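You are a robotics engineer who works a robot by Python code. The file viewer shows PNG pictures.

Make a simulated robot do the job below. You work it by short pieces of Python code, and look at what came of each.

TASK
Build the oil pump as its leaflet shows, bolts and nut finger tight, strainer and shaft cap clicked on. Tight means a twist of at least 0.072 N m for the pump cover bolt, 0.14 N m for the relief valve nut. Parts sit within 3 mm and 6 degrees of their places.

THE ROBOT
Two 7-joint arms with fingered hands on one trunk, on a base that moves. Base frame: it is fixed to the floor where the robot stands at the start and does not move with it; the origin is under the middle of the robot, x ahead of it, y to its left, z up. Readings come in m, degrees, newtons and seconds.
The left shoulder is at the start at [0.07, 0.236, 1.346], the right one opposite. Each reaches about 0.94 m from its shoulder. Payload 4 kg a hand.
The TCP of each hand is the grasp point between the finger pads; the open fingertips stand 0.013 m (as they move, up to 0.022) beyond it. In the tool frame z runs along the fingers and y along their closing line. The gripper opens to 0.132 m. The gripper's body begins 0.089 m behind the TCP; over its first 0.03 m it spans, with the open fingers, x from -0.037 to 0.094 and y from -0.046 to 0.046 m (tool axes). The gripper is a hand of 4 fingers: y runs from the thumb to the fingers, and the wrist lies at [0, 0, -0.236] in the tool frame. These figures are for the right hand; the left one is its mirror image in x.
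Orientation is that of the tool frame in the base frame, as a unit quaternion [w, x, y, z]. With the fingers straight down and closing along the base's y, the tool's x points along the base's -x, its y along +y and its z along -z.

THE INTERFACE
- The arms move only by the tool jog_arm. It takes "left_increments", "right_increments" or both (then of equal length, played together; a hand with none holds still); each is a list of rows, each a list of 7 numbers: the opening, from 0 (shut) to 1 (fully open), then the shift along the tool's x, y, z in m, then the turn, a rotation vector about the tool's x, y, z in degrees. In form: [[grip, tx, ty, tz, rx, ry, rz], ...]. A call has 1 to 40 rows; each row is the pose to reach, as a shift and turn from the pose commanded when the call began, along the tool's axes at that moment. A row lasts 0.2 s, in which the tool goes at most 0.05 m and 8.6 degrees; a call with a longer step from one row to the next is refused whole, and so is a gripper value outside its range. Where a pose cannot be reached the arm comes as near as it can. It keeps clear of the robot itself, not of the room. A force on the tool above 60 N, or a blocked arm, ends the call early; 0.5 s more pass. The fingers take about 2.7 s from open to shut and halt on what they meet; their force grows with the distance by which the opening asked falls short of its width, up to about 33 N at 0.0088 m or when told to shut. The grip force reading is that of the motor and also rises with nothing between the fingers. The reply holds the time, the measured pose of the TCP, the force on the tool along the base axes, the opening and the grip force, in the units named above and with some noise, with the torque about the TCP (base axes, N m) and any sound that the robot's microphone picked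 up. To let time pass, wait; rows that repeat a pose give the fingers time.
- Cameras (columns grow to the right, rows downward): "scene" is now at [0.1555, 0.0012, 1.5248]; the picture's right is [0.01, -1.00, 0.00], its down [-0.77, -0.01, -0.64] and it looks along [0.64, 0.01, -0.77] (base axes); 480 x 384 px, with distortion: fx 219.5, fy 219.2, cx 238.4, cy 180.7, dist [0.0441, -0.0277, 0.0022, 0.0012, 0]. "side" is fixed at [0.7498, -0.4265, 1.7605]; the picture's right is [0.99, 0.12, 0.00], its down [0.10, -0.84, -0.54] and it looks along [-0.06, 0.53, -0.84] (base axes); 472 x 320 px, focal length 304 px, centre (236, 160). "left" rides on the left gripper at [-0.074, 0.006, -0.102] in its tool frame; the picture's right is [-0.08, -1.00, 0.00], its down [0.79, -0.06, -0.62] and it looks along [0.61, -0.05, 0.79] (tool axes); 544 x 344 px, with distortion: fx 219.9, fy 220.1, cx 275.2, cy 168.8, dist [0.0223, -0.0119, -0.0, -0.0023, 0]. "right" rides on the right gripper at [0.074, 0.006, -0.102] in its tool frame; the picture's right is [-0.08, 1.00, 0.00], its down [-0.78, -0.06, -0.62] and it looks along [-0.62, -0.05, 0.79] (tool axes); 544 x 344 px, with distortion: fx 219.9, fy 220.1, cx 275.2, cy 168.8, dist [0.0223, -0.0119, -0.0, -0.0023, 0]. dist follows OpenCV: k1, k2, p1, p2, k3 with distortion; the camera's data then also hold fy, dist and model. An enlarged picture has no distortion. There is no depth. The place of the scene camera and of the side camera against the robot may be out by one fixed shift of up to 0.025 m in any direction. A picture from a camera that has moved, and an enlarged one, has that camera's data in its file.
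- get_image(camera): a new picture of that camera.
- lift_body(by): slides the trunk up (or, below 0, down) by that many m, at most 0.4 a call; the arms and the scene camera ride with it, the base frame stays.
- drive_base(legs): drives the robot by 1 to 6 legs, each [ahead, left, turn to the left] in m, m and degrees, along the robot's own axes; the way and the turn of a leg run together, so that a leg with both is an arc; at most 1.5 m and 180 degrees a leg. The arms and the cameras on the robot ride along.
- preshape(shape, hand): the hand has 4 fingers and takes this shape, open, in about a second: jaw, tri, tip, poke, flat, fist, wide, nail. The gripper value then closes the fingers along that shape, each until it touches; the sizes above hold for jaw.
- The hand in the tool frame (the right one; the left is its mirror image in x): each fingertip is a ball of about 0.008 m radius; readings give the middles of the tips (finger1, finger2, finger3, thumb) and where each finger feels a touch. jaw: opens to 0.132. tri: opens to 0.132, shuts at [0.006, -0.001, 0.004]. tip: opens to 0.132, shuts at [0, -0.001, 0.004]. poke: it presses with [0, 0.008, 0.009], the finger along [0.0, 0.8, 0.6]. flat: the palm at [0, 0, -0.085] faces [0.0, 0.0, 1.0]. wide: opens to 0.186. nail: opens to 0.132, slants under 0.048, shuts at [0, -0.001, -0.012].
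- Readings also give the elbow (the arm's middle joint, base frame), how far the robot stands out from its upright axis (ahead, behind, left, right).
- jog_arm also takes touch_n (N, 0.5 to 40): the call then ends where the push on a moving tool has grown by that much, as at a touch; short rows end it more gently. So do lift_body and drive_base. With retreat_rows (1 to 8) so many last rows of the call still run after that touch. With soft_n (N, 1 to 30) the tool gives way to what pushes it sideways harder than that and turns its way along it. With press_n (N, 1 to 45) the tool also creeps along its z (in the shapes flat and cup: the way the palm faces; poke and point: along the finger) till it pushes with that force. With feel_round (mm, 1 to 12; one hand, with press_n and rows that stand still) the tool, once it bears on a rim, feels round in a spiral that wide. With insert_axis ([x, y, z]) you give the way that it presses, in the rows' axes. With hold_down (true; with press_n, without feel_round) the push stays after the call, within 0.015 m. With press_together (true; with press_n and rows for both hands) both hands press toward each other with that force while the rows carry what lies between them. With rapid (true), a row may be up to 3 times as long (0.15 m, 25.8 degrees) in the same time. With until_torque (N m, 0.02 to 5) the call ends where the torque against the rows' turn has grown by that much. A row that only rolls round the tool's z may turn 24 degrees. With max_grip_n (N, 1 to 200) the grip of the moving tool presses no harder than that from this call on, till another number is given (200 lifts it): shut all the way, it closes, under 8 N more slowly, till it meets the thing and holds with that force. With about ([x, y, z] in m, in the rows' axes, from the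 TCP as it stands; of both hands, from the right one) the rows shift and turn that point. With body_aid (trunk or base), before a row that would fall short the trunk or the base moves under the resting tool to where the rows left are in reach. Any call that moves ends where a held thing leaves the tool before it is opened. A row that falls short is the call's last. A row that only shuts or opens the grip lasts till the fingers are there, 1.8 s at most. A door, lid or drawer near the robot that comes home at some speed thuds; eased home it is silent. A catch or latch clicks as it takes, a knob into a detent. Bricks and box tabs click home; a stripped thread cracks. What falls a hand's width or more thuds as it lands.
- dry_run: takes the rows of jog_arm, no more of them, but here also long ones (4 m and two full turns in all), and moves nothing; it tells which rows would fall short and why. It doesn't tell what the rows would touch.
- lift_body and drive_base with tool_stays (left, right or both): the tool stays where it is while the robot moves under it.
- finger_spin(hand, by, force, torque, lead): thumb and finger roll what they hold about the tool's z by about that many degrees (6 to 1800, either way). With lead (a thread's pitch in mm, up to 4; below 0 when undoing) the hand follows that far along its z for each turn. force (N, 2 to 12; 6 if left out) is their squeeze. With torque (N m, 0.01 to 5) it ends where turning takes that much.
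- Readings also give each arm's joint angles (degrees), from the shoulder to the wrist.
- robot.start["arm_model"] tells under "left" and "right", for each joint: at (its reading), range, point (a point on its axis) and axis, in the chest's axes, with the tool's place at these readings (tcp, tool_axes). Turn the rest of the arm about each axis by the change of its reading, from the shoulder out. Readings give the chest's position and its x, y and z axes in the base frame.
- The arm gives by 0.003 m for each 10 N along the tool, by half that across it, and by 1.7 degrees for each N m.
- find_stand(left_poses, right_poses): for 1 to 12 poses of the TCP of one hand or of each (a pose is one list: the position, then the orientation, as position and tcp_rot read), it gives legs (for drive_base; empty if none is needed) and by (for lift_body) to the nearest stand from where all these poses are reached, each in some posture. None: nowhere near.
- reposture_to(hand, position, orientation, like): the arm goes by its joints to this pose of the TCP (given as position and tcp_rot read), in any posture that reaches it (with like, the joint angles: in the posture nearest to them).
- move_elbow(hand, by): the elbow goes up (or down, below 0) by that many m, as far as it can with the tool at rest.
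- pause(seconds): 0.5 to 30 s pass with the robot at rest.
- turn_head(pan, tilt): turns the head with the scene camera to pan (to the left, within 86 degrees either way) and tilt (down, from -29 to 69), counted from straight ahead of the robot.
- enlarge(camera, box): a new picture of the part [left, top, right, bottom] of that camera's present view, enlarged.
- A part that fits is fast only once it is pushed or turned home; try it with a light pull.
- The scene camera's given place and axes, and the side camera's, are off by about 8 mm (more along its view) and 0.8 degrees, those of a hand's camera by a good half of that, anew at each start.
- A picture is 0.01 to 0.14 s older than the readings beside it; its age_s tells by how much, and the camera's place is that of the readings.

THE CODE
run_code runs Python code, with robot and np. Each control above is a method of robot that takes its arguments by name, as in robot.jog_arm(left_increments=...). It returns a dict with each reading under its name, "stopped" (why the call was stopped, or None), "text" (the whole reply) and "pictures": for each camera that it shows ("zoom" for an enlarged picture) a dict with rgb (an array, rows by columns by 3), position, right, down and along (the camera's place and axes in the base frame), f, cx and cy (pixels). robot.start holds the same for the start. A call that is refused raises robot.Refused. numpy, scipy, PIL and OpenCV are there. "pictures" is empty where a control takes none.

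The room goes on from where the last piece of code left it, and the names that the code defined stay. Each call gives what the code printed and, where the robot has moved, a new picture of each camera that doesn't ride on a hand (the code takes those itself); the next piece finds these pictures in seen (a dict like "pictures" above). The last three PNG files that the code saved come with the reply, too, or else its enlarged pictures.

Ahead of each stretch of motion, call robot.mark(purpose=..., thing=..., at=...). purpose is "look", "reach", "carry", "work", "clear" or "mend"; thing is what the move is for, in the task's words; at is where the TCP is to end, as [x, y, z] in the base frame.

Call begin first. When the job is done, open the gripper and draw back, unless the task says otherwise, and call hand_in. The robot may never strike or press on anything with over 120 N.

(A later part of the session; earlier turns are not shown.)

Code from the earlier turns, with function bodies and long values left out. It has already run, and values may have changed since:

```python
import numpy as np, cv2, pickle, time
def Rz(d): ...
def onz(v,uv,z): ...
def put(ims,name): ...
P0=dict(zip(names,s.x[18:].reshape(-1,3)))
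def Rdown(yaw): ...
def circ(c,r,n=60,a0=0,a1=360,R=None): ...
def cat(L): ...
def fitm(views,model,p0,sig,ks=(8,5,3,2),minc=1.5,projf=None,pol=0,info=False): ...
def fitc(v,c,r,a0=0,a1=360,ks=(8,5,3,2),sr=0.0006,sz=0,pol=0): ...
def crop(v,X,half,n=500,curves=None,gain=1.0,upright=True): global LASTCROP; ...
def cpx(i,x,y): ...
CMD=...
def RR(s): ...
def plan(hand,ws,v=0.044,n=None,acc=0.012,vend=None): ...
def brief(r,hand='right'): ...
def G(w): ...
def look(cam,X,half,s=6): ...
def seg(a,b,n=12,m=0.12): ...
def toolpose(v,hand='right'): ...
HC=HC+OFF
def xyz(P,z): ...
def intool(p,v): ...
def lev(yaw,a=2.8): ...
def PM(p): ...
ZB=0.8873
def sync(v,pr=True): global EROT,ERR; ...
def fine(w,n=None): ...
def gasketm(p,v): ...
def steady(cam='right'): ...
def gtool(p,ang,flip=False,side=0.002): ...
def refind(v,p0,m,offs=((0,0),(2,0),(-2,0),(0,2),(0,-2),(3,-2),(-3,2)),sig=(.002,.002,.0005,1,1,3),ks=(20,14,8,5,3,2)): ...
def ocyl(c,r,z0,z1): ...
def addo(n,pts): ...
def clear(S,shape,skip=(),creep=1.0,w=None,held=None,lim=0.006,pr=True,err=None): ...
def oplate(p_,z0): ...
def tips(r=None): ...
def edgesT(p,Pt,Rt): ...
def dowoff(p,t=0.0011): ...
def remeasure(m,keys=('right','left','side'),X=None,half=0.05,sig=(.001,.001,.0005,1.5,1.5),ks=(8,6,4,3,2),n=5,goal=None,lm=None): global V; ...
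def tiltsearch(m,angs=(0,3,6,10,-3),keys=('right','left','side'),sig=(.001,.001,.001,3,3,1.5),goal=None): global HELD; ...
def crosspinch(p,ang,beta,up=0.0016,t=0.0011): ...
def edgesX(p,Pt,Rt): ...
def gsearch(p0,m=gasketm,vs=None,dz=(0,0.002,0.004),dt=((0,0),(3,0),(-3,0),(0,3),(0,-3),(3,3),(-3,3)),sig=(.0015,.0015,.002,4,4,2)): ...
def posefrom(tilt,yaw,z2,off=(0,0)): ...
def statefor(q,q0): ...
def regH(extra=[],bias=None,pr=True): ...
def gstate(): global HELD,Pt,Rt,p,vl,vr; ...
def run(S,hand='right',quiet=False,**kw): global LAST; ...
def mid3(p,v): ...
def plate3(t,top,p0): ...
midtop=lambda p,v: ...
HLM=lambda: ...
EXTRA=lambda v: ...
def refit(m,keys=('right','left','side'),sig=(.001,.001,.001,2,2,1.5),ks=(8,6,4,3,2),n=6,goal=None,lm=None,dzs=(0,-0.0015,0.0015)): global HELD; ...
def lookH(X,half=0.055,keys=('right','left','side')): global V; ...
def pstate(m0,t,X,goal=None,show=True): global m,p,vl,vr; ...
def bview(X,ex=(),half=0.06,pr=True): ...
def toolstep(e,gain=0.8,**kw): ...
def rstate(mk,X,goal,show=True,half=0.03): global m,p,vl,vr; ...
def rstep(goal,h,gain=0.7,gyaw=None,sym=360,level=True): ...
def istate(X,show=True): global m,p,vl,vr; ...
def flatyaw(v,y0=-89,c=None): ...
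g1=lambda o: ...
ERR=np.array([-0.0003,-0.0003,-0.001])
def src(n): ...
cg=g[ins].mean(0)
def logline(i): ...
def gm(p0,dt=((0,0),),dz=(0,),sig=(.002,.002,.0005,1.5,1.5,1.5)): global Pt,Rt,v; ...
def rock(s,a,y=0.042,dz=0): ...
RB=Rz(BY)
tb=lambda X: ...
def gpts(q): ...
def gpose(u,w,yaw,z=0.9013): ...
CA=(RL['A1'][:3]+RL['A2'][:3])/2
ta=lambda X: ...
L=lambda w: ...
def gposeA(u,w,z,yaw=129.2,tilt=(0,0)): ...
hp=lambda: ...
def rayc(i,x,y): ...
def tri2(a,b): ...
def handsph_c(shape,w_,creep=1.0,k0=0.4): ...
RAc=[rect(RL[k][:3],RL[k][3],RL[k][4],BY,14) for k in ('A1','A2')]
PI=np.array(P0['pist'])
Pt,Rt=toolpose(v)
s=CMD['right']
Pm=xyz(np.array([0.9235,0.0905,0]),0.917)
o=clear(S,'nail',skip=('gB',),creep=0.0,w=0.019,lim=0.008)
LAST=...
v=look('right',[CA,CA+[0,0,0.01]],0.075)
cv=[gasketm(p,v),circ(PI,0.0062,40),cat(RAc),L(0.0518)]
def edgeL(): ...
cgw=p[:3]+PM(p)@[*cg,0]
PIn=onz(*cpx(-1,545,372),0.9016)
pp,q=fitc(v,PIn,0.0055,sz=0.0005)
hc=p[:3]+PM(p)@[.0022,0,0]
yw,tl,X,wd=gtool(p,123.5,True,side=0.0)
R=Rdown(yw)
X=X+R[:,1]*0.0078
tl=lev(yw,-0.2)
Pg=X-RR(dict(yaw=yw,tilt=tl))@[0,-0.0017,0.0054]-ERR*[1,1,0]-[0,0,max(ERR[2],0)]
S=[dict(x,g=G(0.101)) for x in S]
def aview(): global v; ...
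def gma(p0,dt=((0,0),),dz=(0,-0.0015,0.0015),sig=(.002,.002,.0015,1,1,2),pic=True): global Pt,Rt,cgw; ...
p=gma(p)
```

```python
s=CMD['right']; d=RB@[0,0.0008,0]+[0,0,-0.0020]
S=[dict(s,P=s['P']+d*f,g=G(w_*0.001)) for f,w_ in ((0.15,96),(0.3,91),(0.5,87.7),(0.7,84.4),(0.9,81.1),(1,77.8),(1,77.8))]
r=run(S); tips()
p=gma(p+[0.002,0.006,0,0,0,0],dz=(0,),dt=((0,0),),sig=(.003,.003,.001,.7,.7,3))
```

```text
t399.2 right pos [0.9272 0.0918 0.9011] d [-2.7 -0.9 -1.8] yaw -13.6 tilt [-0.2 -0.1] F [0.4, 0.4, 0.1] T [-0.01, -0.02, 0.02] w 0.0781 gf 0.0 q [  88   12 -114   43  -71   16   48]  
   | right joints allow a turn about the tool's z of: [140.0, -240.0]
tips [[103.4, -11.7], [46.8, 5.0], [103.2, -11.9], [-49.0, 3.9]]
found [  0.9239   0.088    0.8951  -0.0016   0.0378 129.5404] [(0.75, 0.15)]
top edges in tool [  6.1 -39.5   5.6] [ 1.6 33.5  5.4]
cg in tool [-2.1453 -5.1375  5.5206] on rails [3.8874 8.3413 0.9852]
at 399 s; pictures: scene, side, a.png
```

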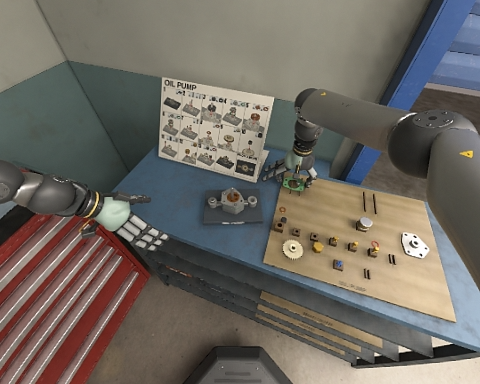

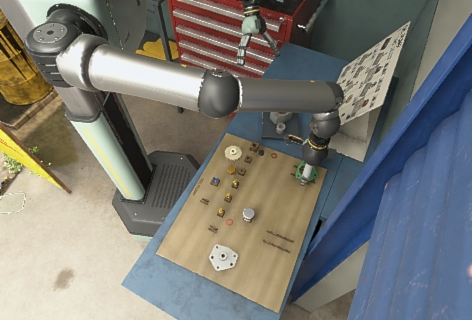

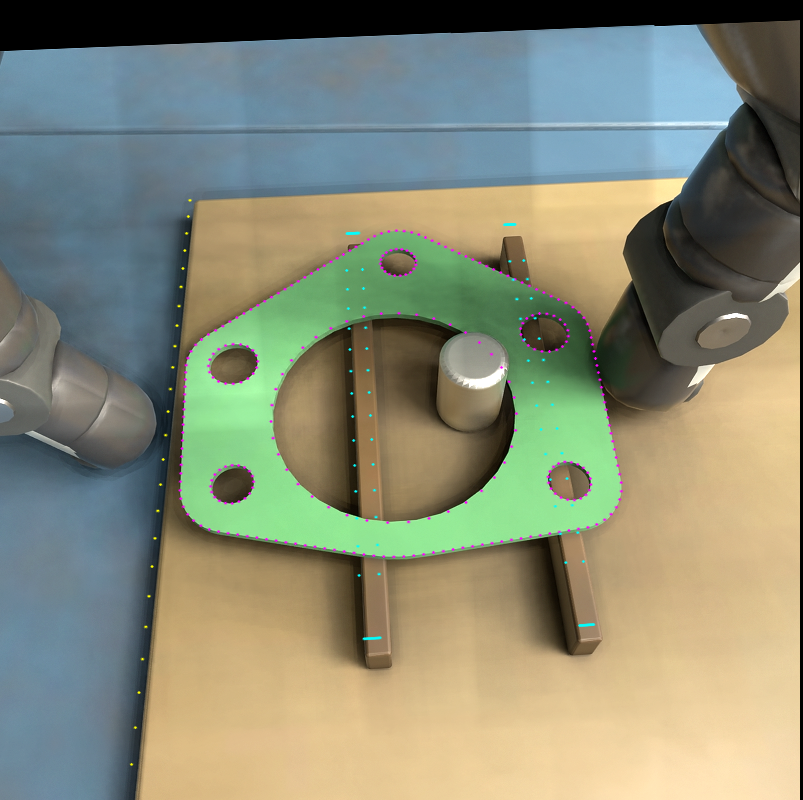

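```python
s=CMD['right']; yw=s['yaw']-3.2
r=fine(dict(P=s['P']+RR(s)@[-0.0010,0.0006,0]+[0,0,-0.0014],yaw=yw,tilt=lev(yw,-0.1))); brief(r); tips()
p=gma(p,dz=(0,0.001),dt=((0,0),),sig=(.002,.002,.001,.7,.7,2))
```

```text
t400.7 right pos [0.9295 0.0923 0.9008] d [-1.5 -0.7 -0.7] yaw -16.8 tilt [-0.5 -0.3] F [0.4, 0.0, 0.0] T [-0.02, -0.04, 0.01] w 0.0782 gf 0.0 q [  88   12 -114   42  -71   16   50]  
   | right joints allow a turn about the tool's z of: [140.0, -240.0]
tips [[103.4, -11.7], [46.8, 5.0], [103.2, -11.9], [-49.0, 3.9]]
found [  0.9248   0.0896   0.8963   0.0996  -0.0504 130.    ] [(0.72, 0.15)]
top edges in tool [  5.3 -39.1   4.2] [ 5.5 34.   3.7]
cg in tool [-0.7163 -4.3405  4.0319] on rails [ 4.2377 10.1586  2.1722]
at 401 s; pictures: scene, side, a.png
```

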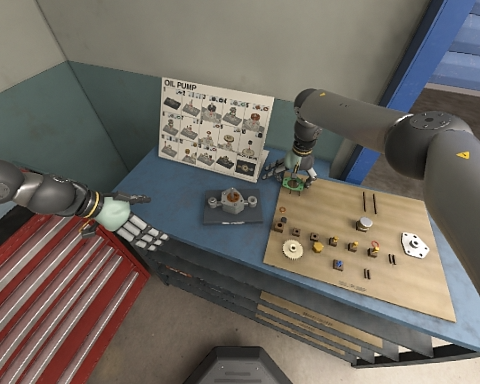

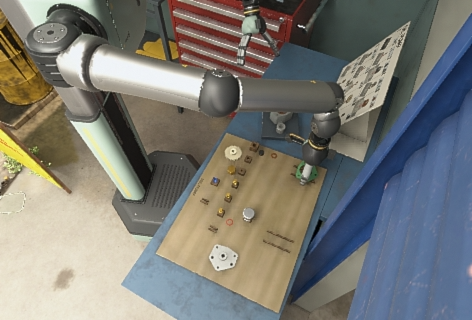

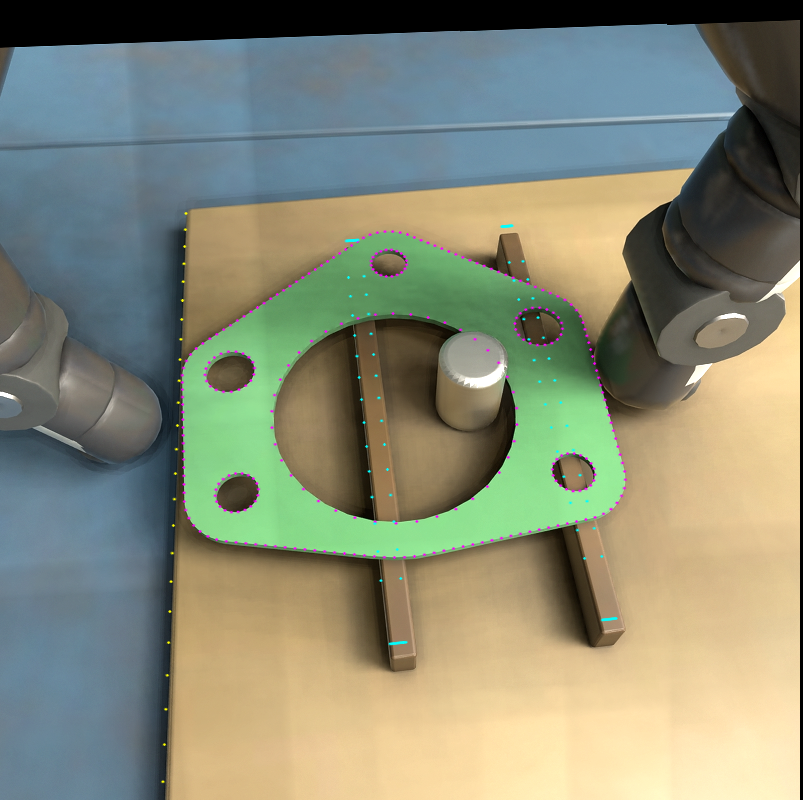

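```python
s=CMD['right']
r=fine(dict(P=s['P']+[0,0,0.0002],tilt=s['tilt']+lev(s['yaw'],0.45)),n=3); brief(r)
def ez():
    yw_,tl_,X_,wd_=gtool(p,123.5); n_=PM(p)@Rz(123.5)@[1,0,0]; return ((X_+n_*wd_/2-Pt)@Rt)[2]*1000,((X_-n_*wd_/2-Pt)@Rt)[2]*1000
p=gma(p,dz=(0,0.001),dt=((0,0),),sig=(.002,.002,.001,.7,.7,2)); zt,zf=ez()
if 3.8<zt<4.6 and 3.9<zf<4.7:
    r=run([dict(CMD['right'],g=G(0.0695))],max_grip_n=7); tips()
    p=gma(p,dz=(0,0.001),dt=((0,0),),sig=(.002,.002,.001,1.5,1.5,2))
```

```text
t401.3 right pos [0.9298 0.0921 0.9012] d [-1.2 -0.9 -0.5] yaw -16.8 tilt [ 0.1 -0.2] F [-0.5, 0.8, -0.1] T [0.01, 0.03, -0.03] w 0.0782 gf 0.1 q [  88   12 -114   42  -71   16   50]  
   | right joints allow a turn about the tool's z of: [140.0, -240.0]
found [  0.9249   0.0896   0.8963   0.1231  -0.061  129.9084] [(0.73, 0.13)]
top edges in tool [  5.5 -39.1   4.3] [ 5.7 34.1  4.4]
cg in tool [-0.5118 -4.2556  4.3511] on rails [ 4.3594 10.1733  2.2135]
t402.6 right pos [0.9296 0.0921 0.9012] d [-1.4 -0.9 -0.5] yaw -16.8 tilt [ 0.1 -0.2] F [-0.5, 0.1, -0.9] T [-0.01, -0.01, 0.02] w 0.0697 gf 1.7 q [  88   12 -114   42  -71   16   50]  
   | left_mean force: [0.11, -0.05, 0.17]
   | right_mean force: [-0.06, -0.02, 0.0]
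   | right_touch: [-, [-0.0006, 0.0348, 0.0056], -, [0.0001, -0.0379, 0.005]]
   | right joints allow a turn about the tool's z of: [140.0, -240.0]
tips [[91.7, -3.2], [41.4, 5.5], [93.6, -3.5], [-45.9, 4.3]]
found [  0.9253   0.09     0.8963   0.1197  -0.0719 129.6617] [(0.69, 0.19)]
top edges in tool [  5.2 -38.5   4.4] [ 5.  34.7  4.5]
cg in tool [-1.0008 -3.6945  4.4394] on rails [ 4.6525 10.677   2.1321]
at 403 s; pictures: scene, side, a.png
```

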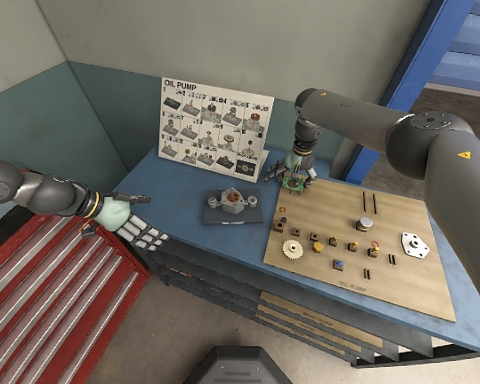

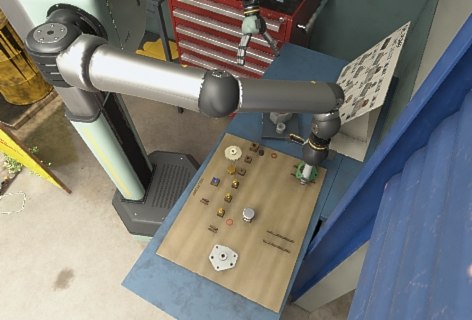

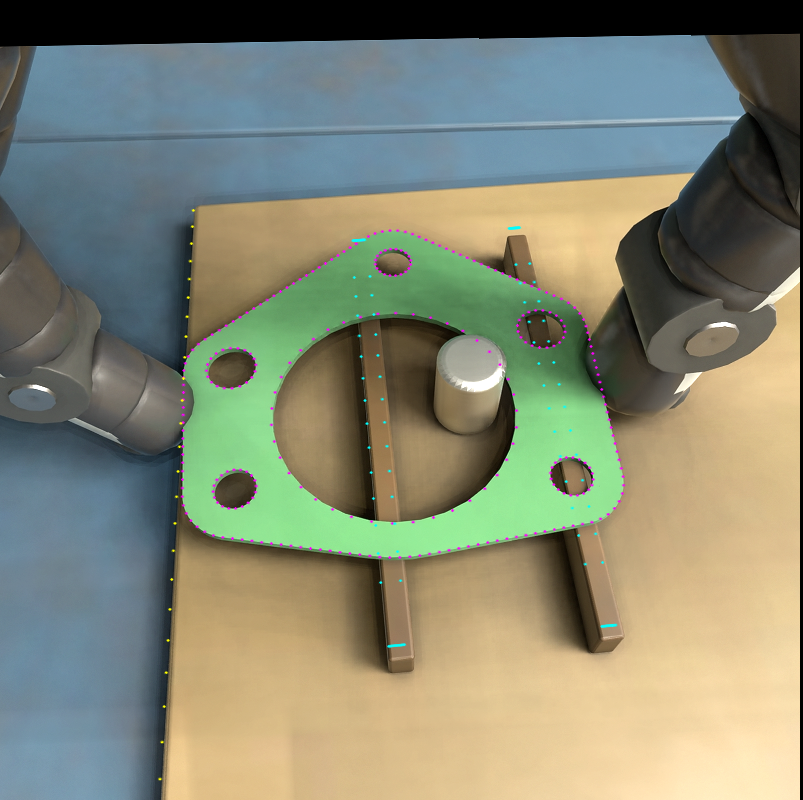

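```python
HELD=intool(p,v); s=CMD['right']; robot.mark(purpose='carry',thing='gasket',at=[HC[0],HC[1],0.945]); d=RB@[0.0006,-0.0012,0]
r=run([dict(s,P=s['P']+d*f+[0,0,z*0.001]) for f,z in ((0.5,0.5),(1,1.8),(1,3.6),(1,5))]); tips()
p=gma(p+[0,0,0.004,0,0,0],dz=(0,-0.002,-0.004),dt=((0,0),(3,0),(-3,0)),sig=(.002,.002,.001,2,2,2))
```

```text
t403.9 right pos [0.9306 0.0895 0.9054] d [-0.6 -2.2 -1.3] yaw -16.8 tilt [ 0.1 -0.2] F [0.0, 0.1, 0.4] T [0.0, 0.01, -0.03] w 0.0704 gf 2.3 q [  88   13 -113   42  -71   16   50]  
   | right_touch: [-, [-0.0004, 0.0354, 0.0052], -, [-0.0006, -0.0375, 0.0058]]
   | right joints allow a turn about the tool's z of: [140.0, -240.0]
tips [[96.0, -6.4], [41.5, 4.5], [94.8, -5.5], [-45.9, 4.3]]
found [  0.926    0.0877   0.9      0.5897  -0.3568 129.7188] [(0.52, 0.3)]
top edges in tool [  5.5 -38.3   5.2] [ 5.4 34.9  4.5]
cg in tool [-0.6343 -3.5128  4.8819] on rails [5.9995 8.6619 5.8928]
at 404 s; pictures: scene, side, a.png
```

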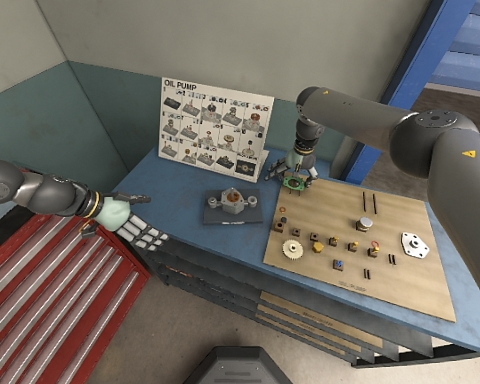

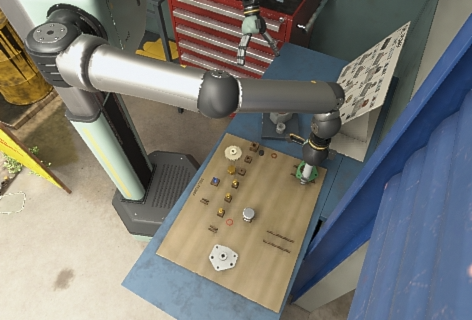

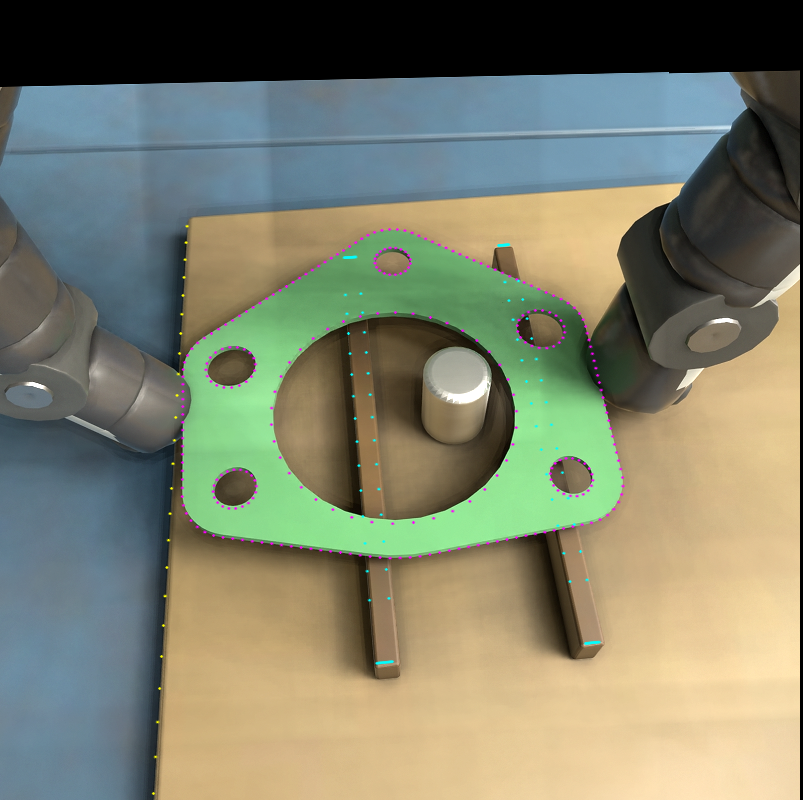

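```python
for a in ((0,0),(0,2),(0,-2),(1,4),(-1,-4)):
    p_,q=fitm([v],gasketm,p+[0,0,0,a[0],a[1],0],(.002,.002,.002,3,3,2),ks=(8,6,4,3,2,2)); print(np.round(p_,4),q,end=' '); edgesT(p_,Pt,Rt)
print(LAST['time_s'])
```

```text
[  0.926    0.0877   0.9001   0.73    -0.4009 129.7851] [(0.5, 0.26)] top edges in tool [  5.5 -38.3   5.3] [ 5.5 34.8  4.4]
[  0.9264   0.0875   0.9      0.885    0.1972 129.7162] [(0.65, 0.16)] top edges in tool [  5.2 -38.3   5.3] [ 5.1 34.8  4.4]
[  0.926    0.0877   0.9001   0.7437  -0.4108 129.7734] [(0.52, 0.33)] top edges in tool [  5.5 -38.3   5.3] [ 5.5 34.8  4.3]
[  0.9264   0.0875   0.9      0.8888   0.199  129.7107] [(0.67, 0.16)] top edges in tool [  5.2 -38.3   5.3] [ 5.1 34.8  4.4]
[  0.926    0.0877   0.9      0.6931  -0.4044 129.7795] [(0.47, 0.28)] top edges in tool [  5.5 -38.3   5.3] [ 5.5 34.8  4.4]
403.9
at 404 s; pictures: none, as the robot has not moved
```

```python
s=CMD['right']
r=run([dict(s,P=s['P']+[0,0,z*0.001]) for z in (0.4,0.9,1.4,1.8,2.0)]); tips()
p=gma(p+[0,0,0.002,0,0,0],dz=(0,-0.002,-0.004),dt=((0,0),(0,2),(3,0),(6,0)),sig=(.002,.002,.001,2,2,2))
```

```text
t405.9 right pos [0.9314 0.09   0.908 ] d [0. 0. 0.] yaw -16.8 tilt [ 0.1 -0.2] F [1.2, -0.7, 0.0] T [-0.01, -0.02, -0.01] w 0.0695 gf 0.1 q [  88   13 -113   42  -72   16   50] STOP: stopped in row 5 (right hand): the held thing left the tool; the commanded pose is now the measured one
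   | right joints allow a turn about the tool's z of: [140.0, -240.0]
   | stopped in row 5 (right hand): the held thing left the tool; the commanded pose is now the measured one
tips [[101.9, -11.4], [43.0, 5.2], [102.5, -12.0], [-44.8, 2.8]]
found [  0.9267   0.0862   0.8958   0.144   -0.0178 130.0013] [(0.72, 0.16)]
top edges in tool [  5.  -40.3  11.6] [ 5.3 32.9 11.7]
cg in tool [-1.0024 -5.4601 11.6873] on rails [7.046  7.4647 1.6784]
at 406 s; pictures: scene, side, a.png
```

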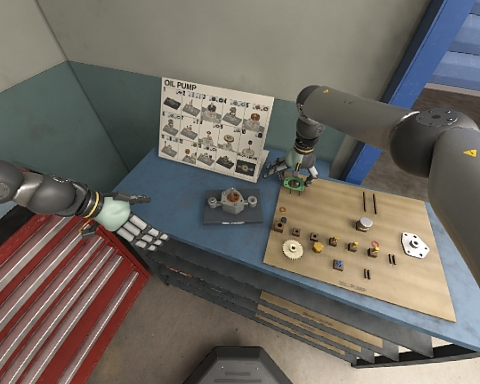

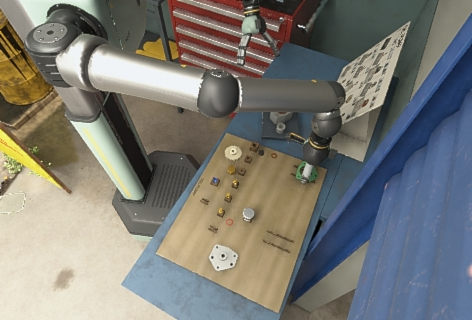

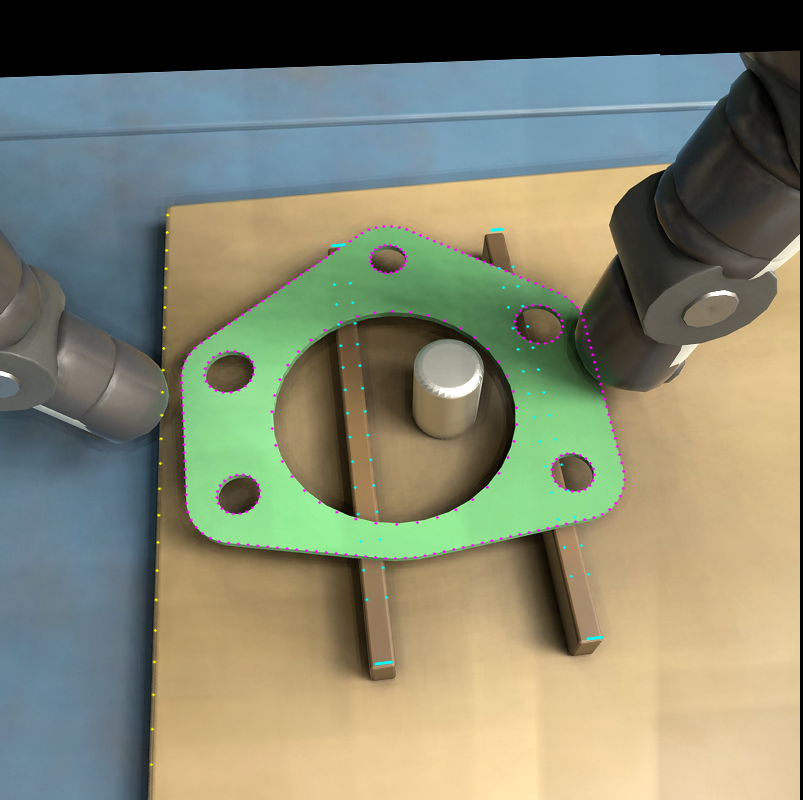

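```python
robot.mark(purpose='mend',thing='gasket',at=[0.931,0.092,0.901])
s=CMD['right']; yw=-16.6; Pg=np.array([0.9318,0.0925,0.9015]); tl=lev(yw,1.3)
S=[dict(s,g=G(0.086))]+[dict(P=s['P']+(Pg+[0,0,0.0012]-s['P'])*f,yaw=yw,tilt=s['tilt']+(tl-s['tilt'])*f,g=G(0.086)) for f in (0.15,0.45,0.8,1,1)]
S+=[dict(S[-1],P=Pg+[0,0,z*0.001],g=G(w_*0.001)) for z,w_ in ((1.0,81.5),(0.7,77.5),(0.2,77.5),(0,77.5),(0,77.5),(0,77.5))]
r=run(S); tips()
p=gma(p,dz=(0,0.001),dt=((0,0),),sig=(.003,.003,.001,.7,.7,2))
```

```text
t409.7 right pos [0.9318 0.0921 0.9031] d [ 0.  -0.4  1.6] yaw -16.8 tilt [ 1.2 -0.6] F [-0.4, -0.1, -0.2] T [-0.04, 0.01, -0.03] w 0.0787 gf 0.1 q [  87   13 -113   43  -70   16   50]  
   | left_mean force: [-0.15, 0.23, -0.14]
   | right_mean force: [0.41, -0.14, 0.25]
   | right joints allow a turn about the tool's z of: [140.0, -240.0]
tips [[101.5, -11.2], [47.0, 5.5], [101.2, -11.0], [-48.8, 3.1]]
found [  0.9271   0.0889   0.8975   0.7016   0.0529 130.3134] [(0.24, 0.29)]
top edges in tool [  4.9 -39.8   4.6] [ 5.7 33.4  5.5]
cg in tool [-0.8465 -4.9022  5.0645] on rails [ 6.6096 10.2272  3.3034]
at 410 s; pictures: scene, side, a.png
```

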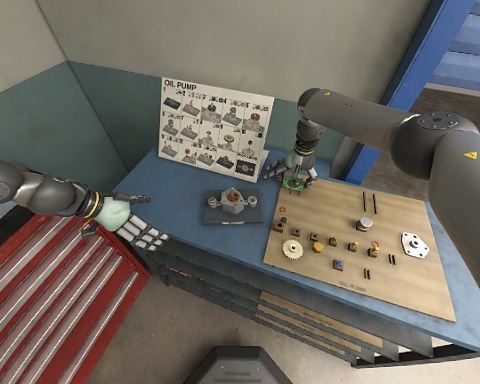

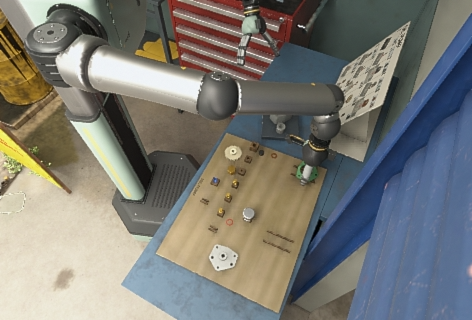

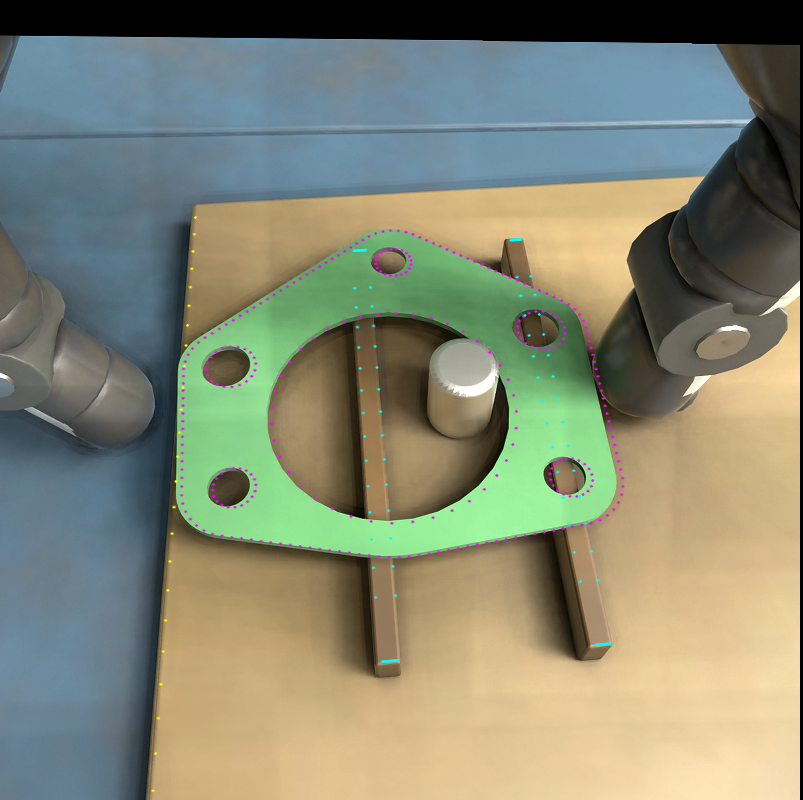

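```python
def robustfit(vs,m,p0,sig,starts,ks=(16,10,6,4,3,2),good=0.68):
    best=None
    for d in starts:
        p_,q=fitm(vs,m,np.array(p0,float)+np.array(d)*([.001]*3+[1]*(len(p0)-3)),sig,ks=ks); sc=np.mean([a for a,b in q])
        if best is None or sc>best[0]: best=(sc,p_,q)
        if sc>good: break
    p_,q=fitm(vs,m,best[1],sig,ks=(6,4,3,2,2)); sc=np.mean([a for a,b in q])
    if sc>best[0]-0.02: best=(sc,p_,q)
    print('found',np.round(best[1],4),best[2]); return best[1]
ST6=[(0,0,0,0,0,0),(0,1.5,0,0,0,0),(0,-1.5,0,0,0,0),(1.5,0,1.5,0,0,0),(-1.5,0,-1.5,0,0,0),(0,3,0,0,0,0),(0,-3,0,0,0,0),(0,0,0,3,0,0),(0,0,0,-3,0,0),(0,0,0,0,3,0),(0,0,0,0,-3,0),(0,0,-3,0,0,0),(0,0,3,0,0,0)]
def gma(p0,sig=(.002,.002,.0015,1.5,1.5,2),new=True):
    global Pt,Rt,cgw
    if new: aview()
    p=robustfit([v],gasketm,p0,sig,ST6); Pt,Rt=toolpose(v); edgesT(p,Pt,Rt); cgw=p[:3]+PM(p)@[*cg,0]; print('cg in tool',(cgw-Pt)@Rt*1000,'on rails',ta(cgw))
    put([crop(v,p[:3],0.07,700,[gasketm(p,v),cat(RAc),L(0.0518)],gain=1.4)],'a.png'); return p
p=gma(p,new=False)
```

```text
found [  0.9277   0.0898   0.8975   0.174   -0.0971 130.257 ] [(0.73, 0.21)]
top edges in tool [  4.6 -38.7   4.3] [ 5.3 34.4  5.8]
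cg in tool [-1.1803 -3.8888  5.0217] on rails [ 6.9349 11.2419  3.3723]
at 410 s; pictures: a.png
```

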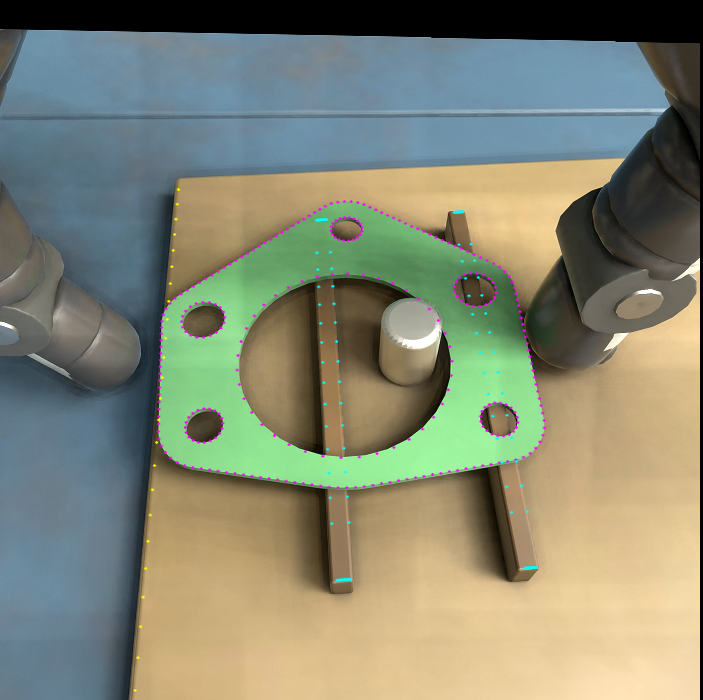

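```python
s=CMD['right']
r=fine(dict(P=s['P']+[0,0,-0.0010],tilt=s['tilt']+lev(s['yaw'],-0.1)),n=3); brief(r)
p=gma(p); zt,zf=ez()
if zt<4.15 and 4.4<zf<5.2:
    r=run([dict(CMD['right'],g=G(0.0695))],max_grip_n=7); tips()
    p=gma(p)
```

```text
t410.5 right pos [0.9318 0.0921 0.9029] d [ 0.  -0.4  2.4] yaw -16.8 tilt [ 1.1 -0.5] F [-0.2, -0.7, 1.7] T [-0.06, 0.0, 0.01] w 0.0782 gf 0.2 q [  87   13 -113   42  -70   16   50]  
   | right_touch: [-, -, -, [0.002, -0.0537, 0.0125]]
   | right joints allow a turn about the tool's z of: [140.0, -240.0]
found [  0.9277   0.0899   0.8974   0.0317  -0.0328 130.2046] [(0.73, 0.14)]
top edges in tool [  4.6 -38.7   4.1] [ 5.3 34.4  5.7]
cg in tool [-1.1843 -3.8498  4.8782] on rails [ 6.9393 11.2708  3.3221]
at 411 s; pictures: scene, side, a.png
```

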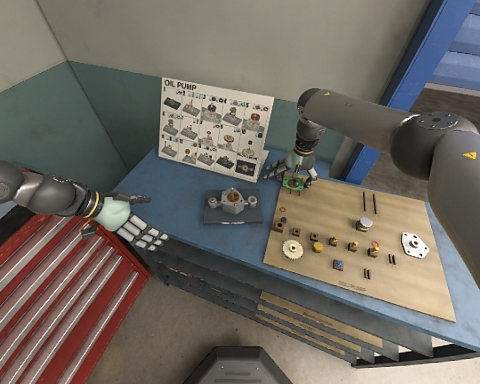

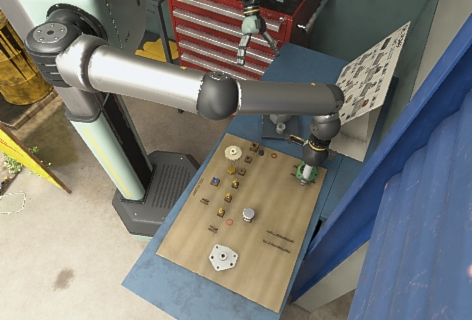

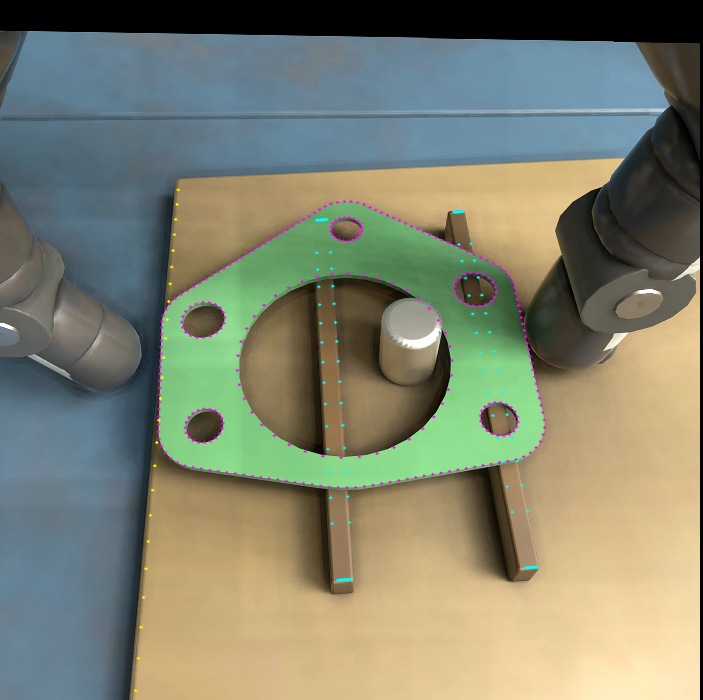

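```python
s=CMD['right']
r=fine(rock(s,-0.5,-0.054),n=3); brief(r)
p=gma(p); zt,zf=ez()
if zt<4.2 and 4.4<zf<5.2:
    r=run([dict(CMD['right'],g=G(0.0695))],max_grip_n=7); tips()
    p=gma(p)
```

```text
t411.4 right pos [0.9311 0.0925 0.9024] d [-0.7  0.   2.4] yaw -16.9 tilt [ 0.6 -0.3] F [-0.1, -0.2, 1.4] T [-0.04, 0.04, 0.0] w 0.0781 gf 0.1 q [  87   12 -113   42  -71   16   50]  
   | right_touch: [-, -, -, [0.0017, -0.0537, 0.0132]]
   | right joints allow a turn about the tool's z of: [140.0, -240.0]
found [  0.927    0.0904   0.8974   0.001   -0.0285 130.3047] [(0.73, 0.15)]
top edges in tool [  4.6 -38.5   4. ] [ 5.3 34.7  4.9]
cg in tool [-1.1541 -3.6203  4.452 ] on rails [ 6.1133 11.6242  3.2836]
t412.5 right pos [0.9309 0.0922 0.9024] d [-0.9 -0.3  2.4] yaw -16.9 tilt [ 0.7 -0.2] F [-0.4, -0.2, 2.2] T [-0.09, 0.01, 0.02] w 0.0689 gf 2.1 q [  87   12 -113   42  -71   16   49]  
   | left_mean force: [0.47, 0.26, 0.25]
   | right_mean force: [0.09, -0.15, 2.08]
   | right_touch: [-, [0.0003, 0.0349, 0.0043], -, [-0.0001, -0.0418, 0.0065]]
   | right joints allow a turn about the tool's z of: [140.0, -240.0]
tips [[87.3, 0.0], [41.6, 6.0], [91.0, -3.3], [-45.2, 3.5]]
found [  0.9272   0.0903   0.8975   0.3106  -0.1335 130.1129] [(0.68, 0.17)]
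top edges in tool [  4.4 -38.2   4.1] [ 4.9 35.   4.5]
cg in tool [-1.4701 -3.3226  4.3209] on rails [ 6.3248 11.5726  3.4235]
at 412 s; pictures: scene, side, a.png
```

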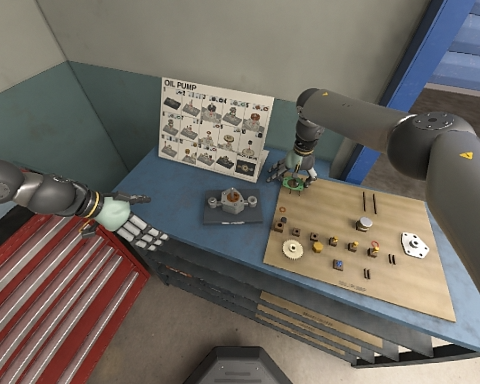

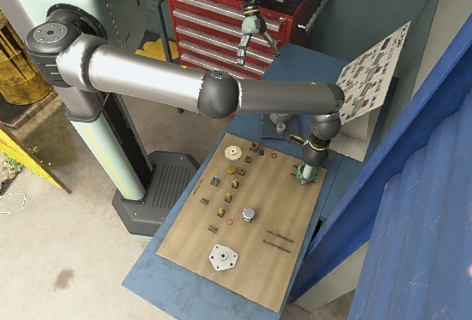

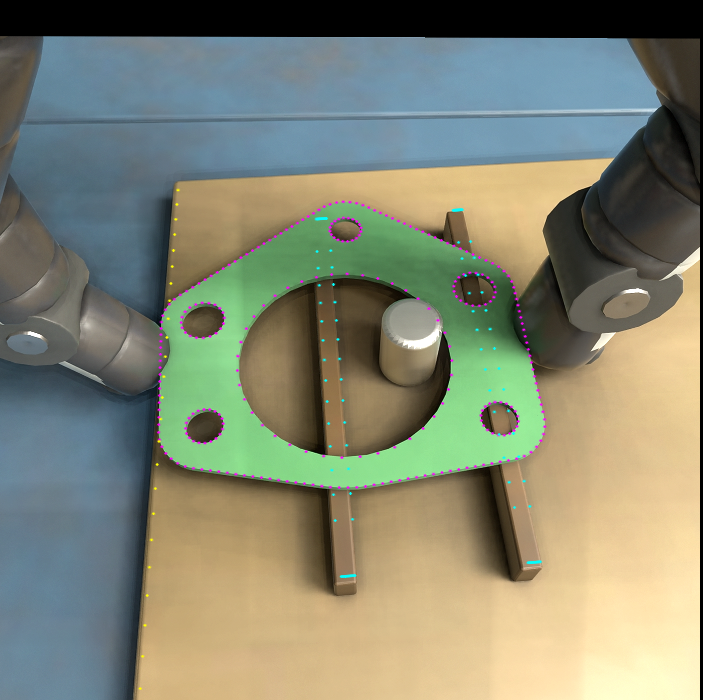

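```python
s=CMD['right']
r=run([rock(s,-0.6*f,-0.054) for f in (0.5,1,1,1)]); tips()
p=gma(p)
```

```text
t413.8 right pos [0.9311 0.0921 0.9008] d [-0.7 -0.4  1.3] yaw -16.7 tilt [-0.  -0.1] F [0.4, 1.3, 2.0] T [-0.06, 0.01, -0.01] w 0.0699 gf 1.0 q [  87   11 -114   40  -71   16   49]  
   | left_mean force: [-0.17, 0.3, -0.2]
   | right_mean force: [0.07, 0.33, 1.92]
   | right_touch: [-, [0.0005, 0.0361, 0.0052], -, [0.0005, -0.0431, 0.0069]]
   | right joints allow a turn about the tool's z of: [140.0, -240.0]
tips [[98.1, -9.0], [41.6, 6.0], [94.1, -4.8], [-45.2, 3.5]]
found [  0.9275   0.0906   0.8965  -0.5586   0.1918 130.1562] [(0.72, 0.17)]
top edges in tool [  4.4 -37.7   3.4] [ 4.9 35.5  4.1]
cg in tool [-1.4645 -2.8542  3.7715] on rails [ 6.5346 11.9498  2.415 ]
at 414 s; pictures: scene, side, a.png
```

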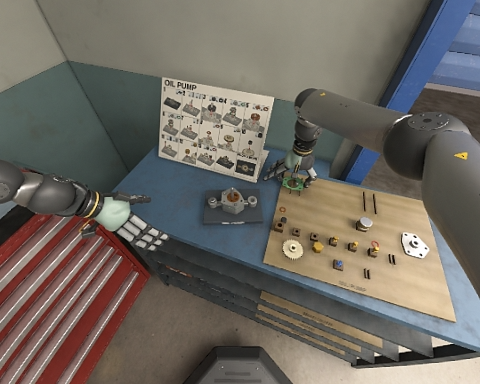

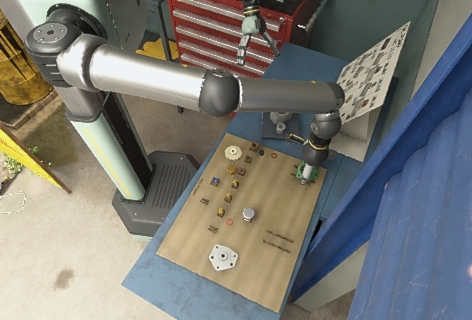

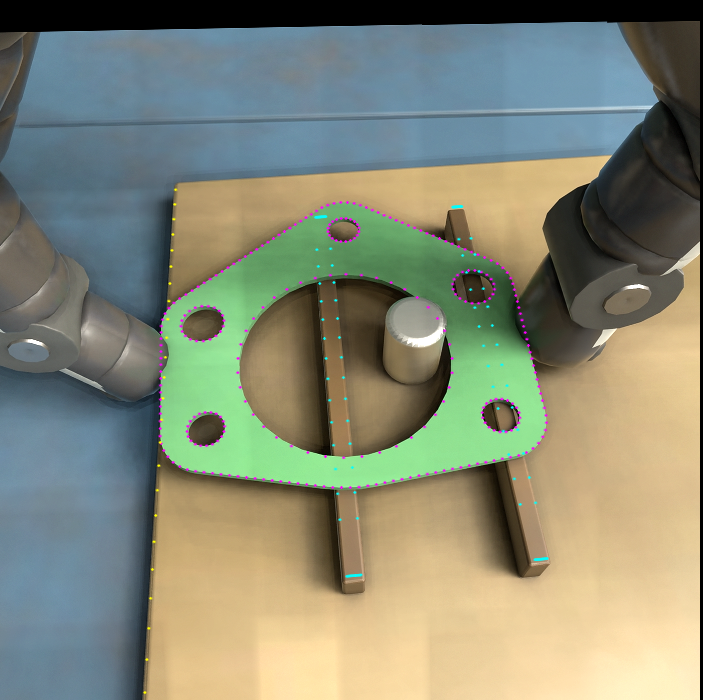

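```python
s=CMD['right']; robot.mark(purpose='carry',thing='gasket',at=[HC[0],HC[1],0.945]); d=RB@[0.0004,-0.0009,0]
r=run([dict(s,P=s['P']+d*f+[0,0,z*0.001]) for f,z in ((0.2,0.8),(0.8,2.2),(1,4.2),(1,6))]); tips()
p=gma(p+[0,-0.001,0.0045,0,0,0])
```

```text
t415.1 right pos [0.932  0.0909 0.9077] d [ 0.1 -0.6  2.2] yaw -16.7 tilt [ 0.1 -0.1] F [-0.2, 0.4, 0.6] T [-0.03, 0.01, 0.02] w 0.0699 gf 1.8 q [  88   12 -114   41  -72   16   49]  
   | right_touch: [-, [-0.0003, 0.0368, 0.0043], -, [0.0002, -0.0371, 0.0047]]
   | right joints allow a turn about the tool's z of: [140.0, -240.0]
tips [[95.9, -7.1], [43.6, 4.9], [97.9, -7.6], [-45.2, 3.5]]
found [  0.9285   0.0896   0.903    0.1878   0.4013 130.0595] [(0.73, 0.19)]
top edges in tool [  4.4 -37.5   4.2] [ 4.8 35.7  4.2]
cg in tool [-1.534  -2.6768  4.2499] on rails [ 7.8127 11.2575  8.8286]
at 415 s; pictures: scene, side, a.png
```

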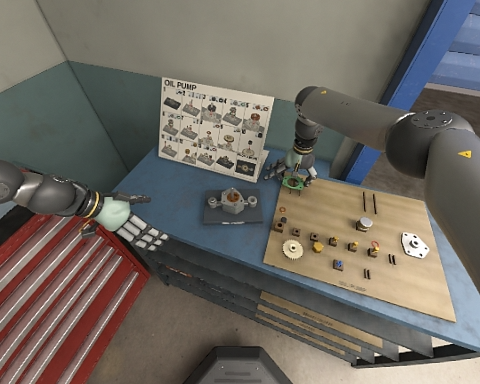

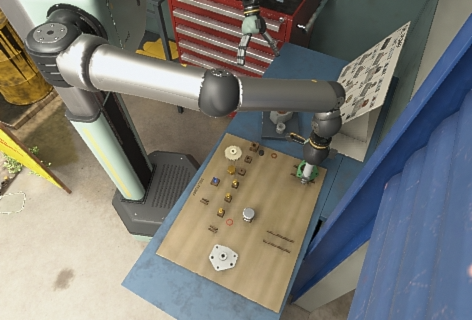

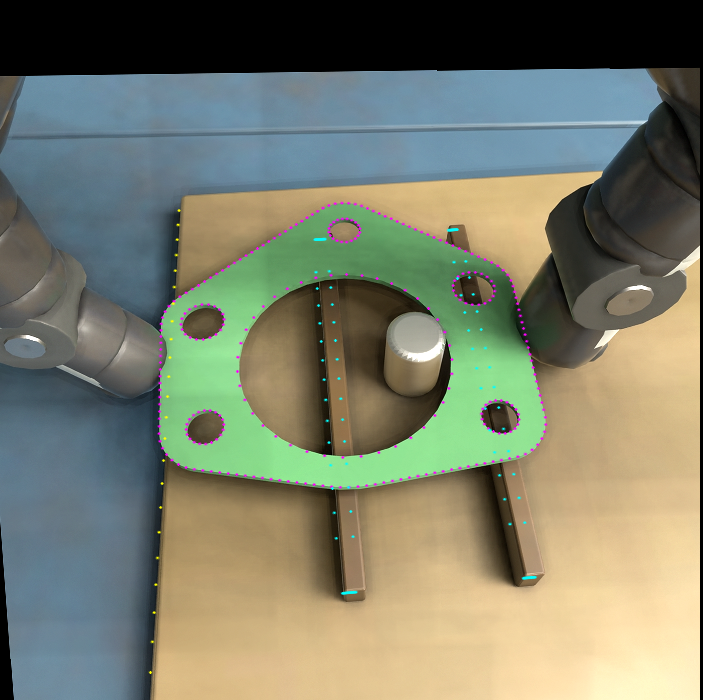

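```python
s=CMD['right']
r=run([dict(s,P=s['P']+[0,0,z*0.001]) for z in (0.5,1.0)]); tips()
p=gma(p+[0,0,0.001,0,0,0])
```

```text
t415.7 right pos [0.9322 0.0929 0.9073] d [0.3 1.4 0.8] yaw -16.7 tilt [ 0.1 -0.1] F [0.3, -0.8, -0.6] T [-0.01, 0.0, 0.0] w 0.0699 gf 1.3 q [  88   12 -114   41  -72   16   49]  
   | right_touch: [-, [0.0001, 0.0359, 0.005], -, [-0.0001, -0.0375, 0.0051]]
   | right joints allow a turn about the tool's z of: [140.0, -240.0]
tips [[95.9, -7.1], [43.6, 4.9], [96.2, -6.5], [-45.2, 3.5]]
found [  0.9287   0.0916   0.9025   0.2689   0.4057 130.1208] [(0.7, 0.19)]
top edges in tool [  4.4 -37.5   4.3] [ 4.8 35.7  4.3]
cg in tool [-1.538  -2.6551  4.3665] on rails [ 7.4152 13.2513  8.3107]
at 416 s; pictures: scene, side, a.png
```

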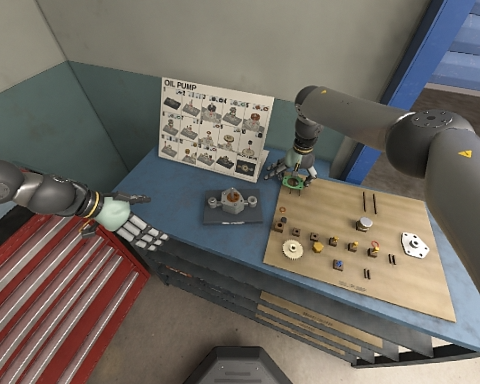

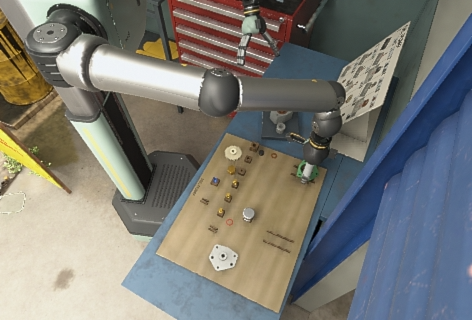

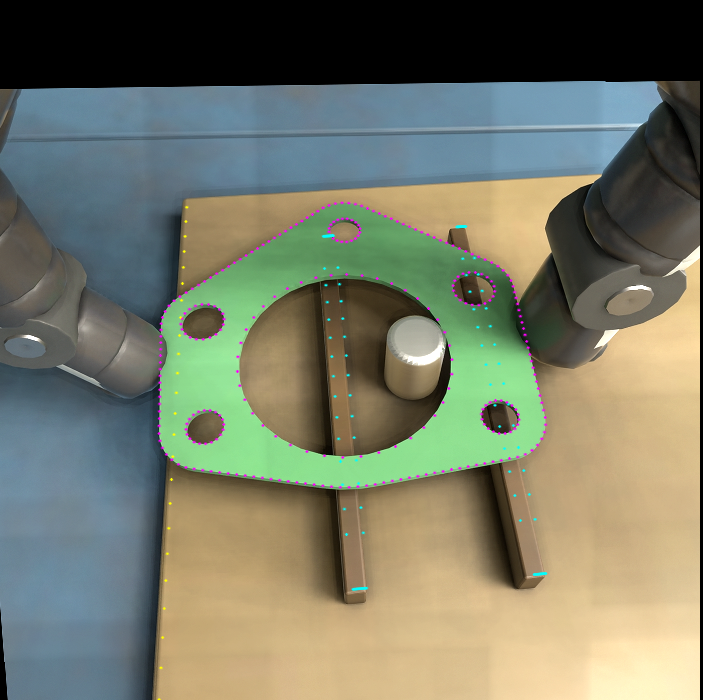

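```python
s=CMD['right']; robot.mark(purpose='mend',thing='gasket',at=[0.933,0.092,0.901]); tl=lev(s['yaw'],-0.95); Pn=xyz(s['P']+RB@[0.0012,0.0002,0],0.9002)
r=run([dict(s,P=s['P']+(Pn-s['P'])*f,tilt=s['tilt']+(tl-s['tilt'])*min(1,1.6*f)) for f in (0.25,0.6,0.85,0.96,1,1)]); tips()
p=gma(p+[0.001,0,-0.006,-1,0,0])
```

```text
t417.2 right pos [0.9322 0.0918 0.9005] d [-0.9  0.4  0.3] yaw -16.8 tilt [-1.   0.2] F [0.1, -0.4, 0.3] T [0.01, -0.01, 0.02] w 0.0699 gf 1.9 q [  87   10 -115   38  -72   17   48]  
   | right_touch: [-, [-0.0002, 0.0358, 0.0062], -, [0.0, -0.0374, 0.004]]
   | right joints allow a turn about the tool's z of: [150.0, -240.0]
tips [[97.9, -7.8], [43.6, 4.9], [96.2, -6.5], [-45.2, 3.5]]
found [  0.9288   0.0905   0.8964  -0.768    0.2544 130.1972] [(0.7, 0.15)]
top edges in tool [  4.3 -37.4   3.6] [ 4.7 35.8  3.6]
cg in tool [-1.6037 -2.5779  3.6045] on rails [ 7.8166 12.2203  2.3194]
at 417 s; pictures: scene, side, a.png
```

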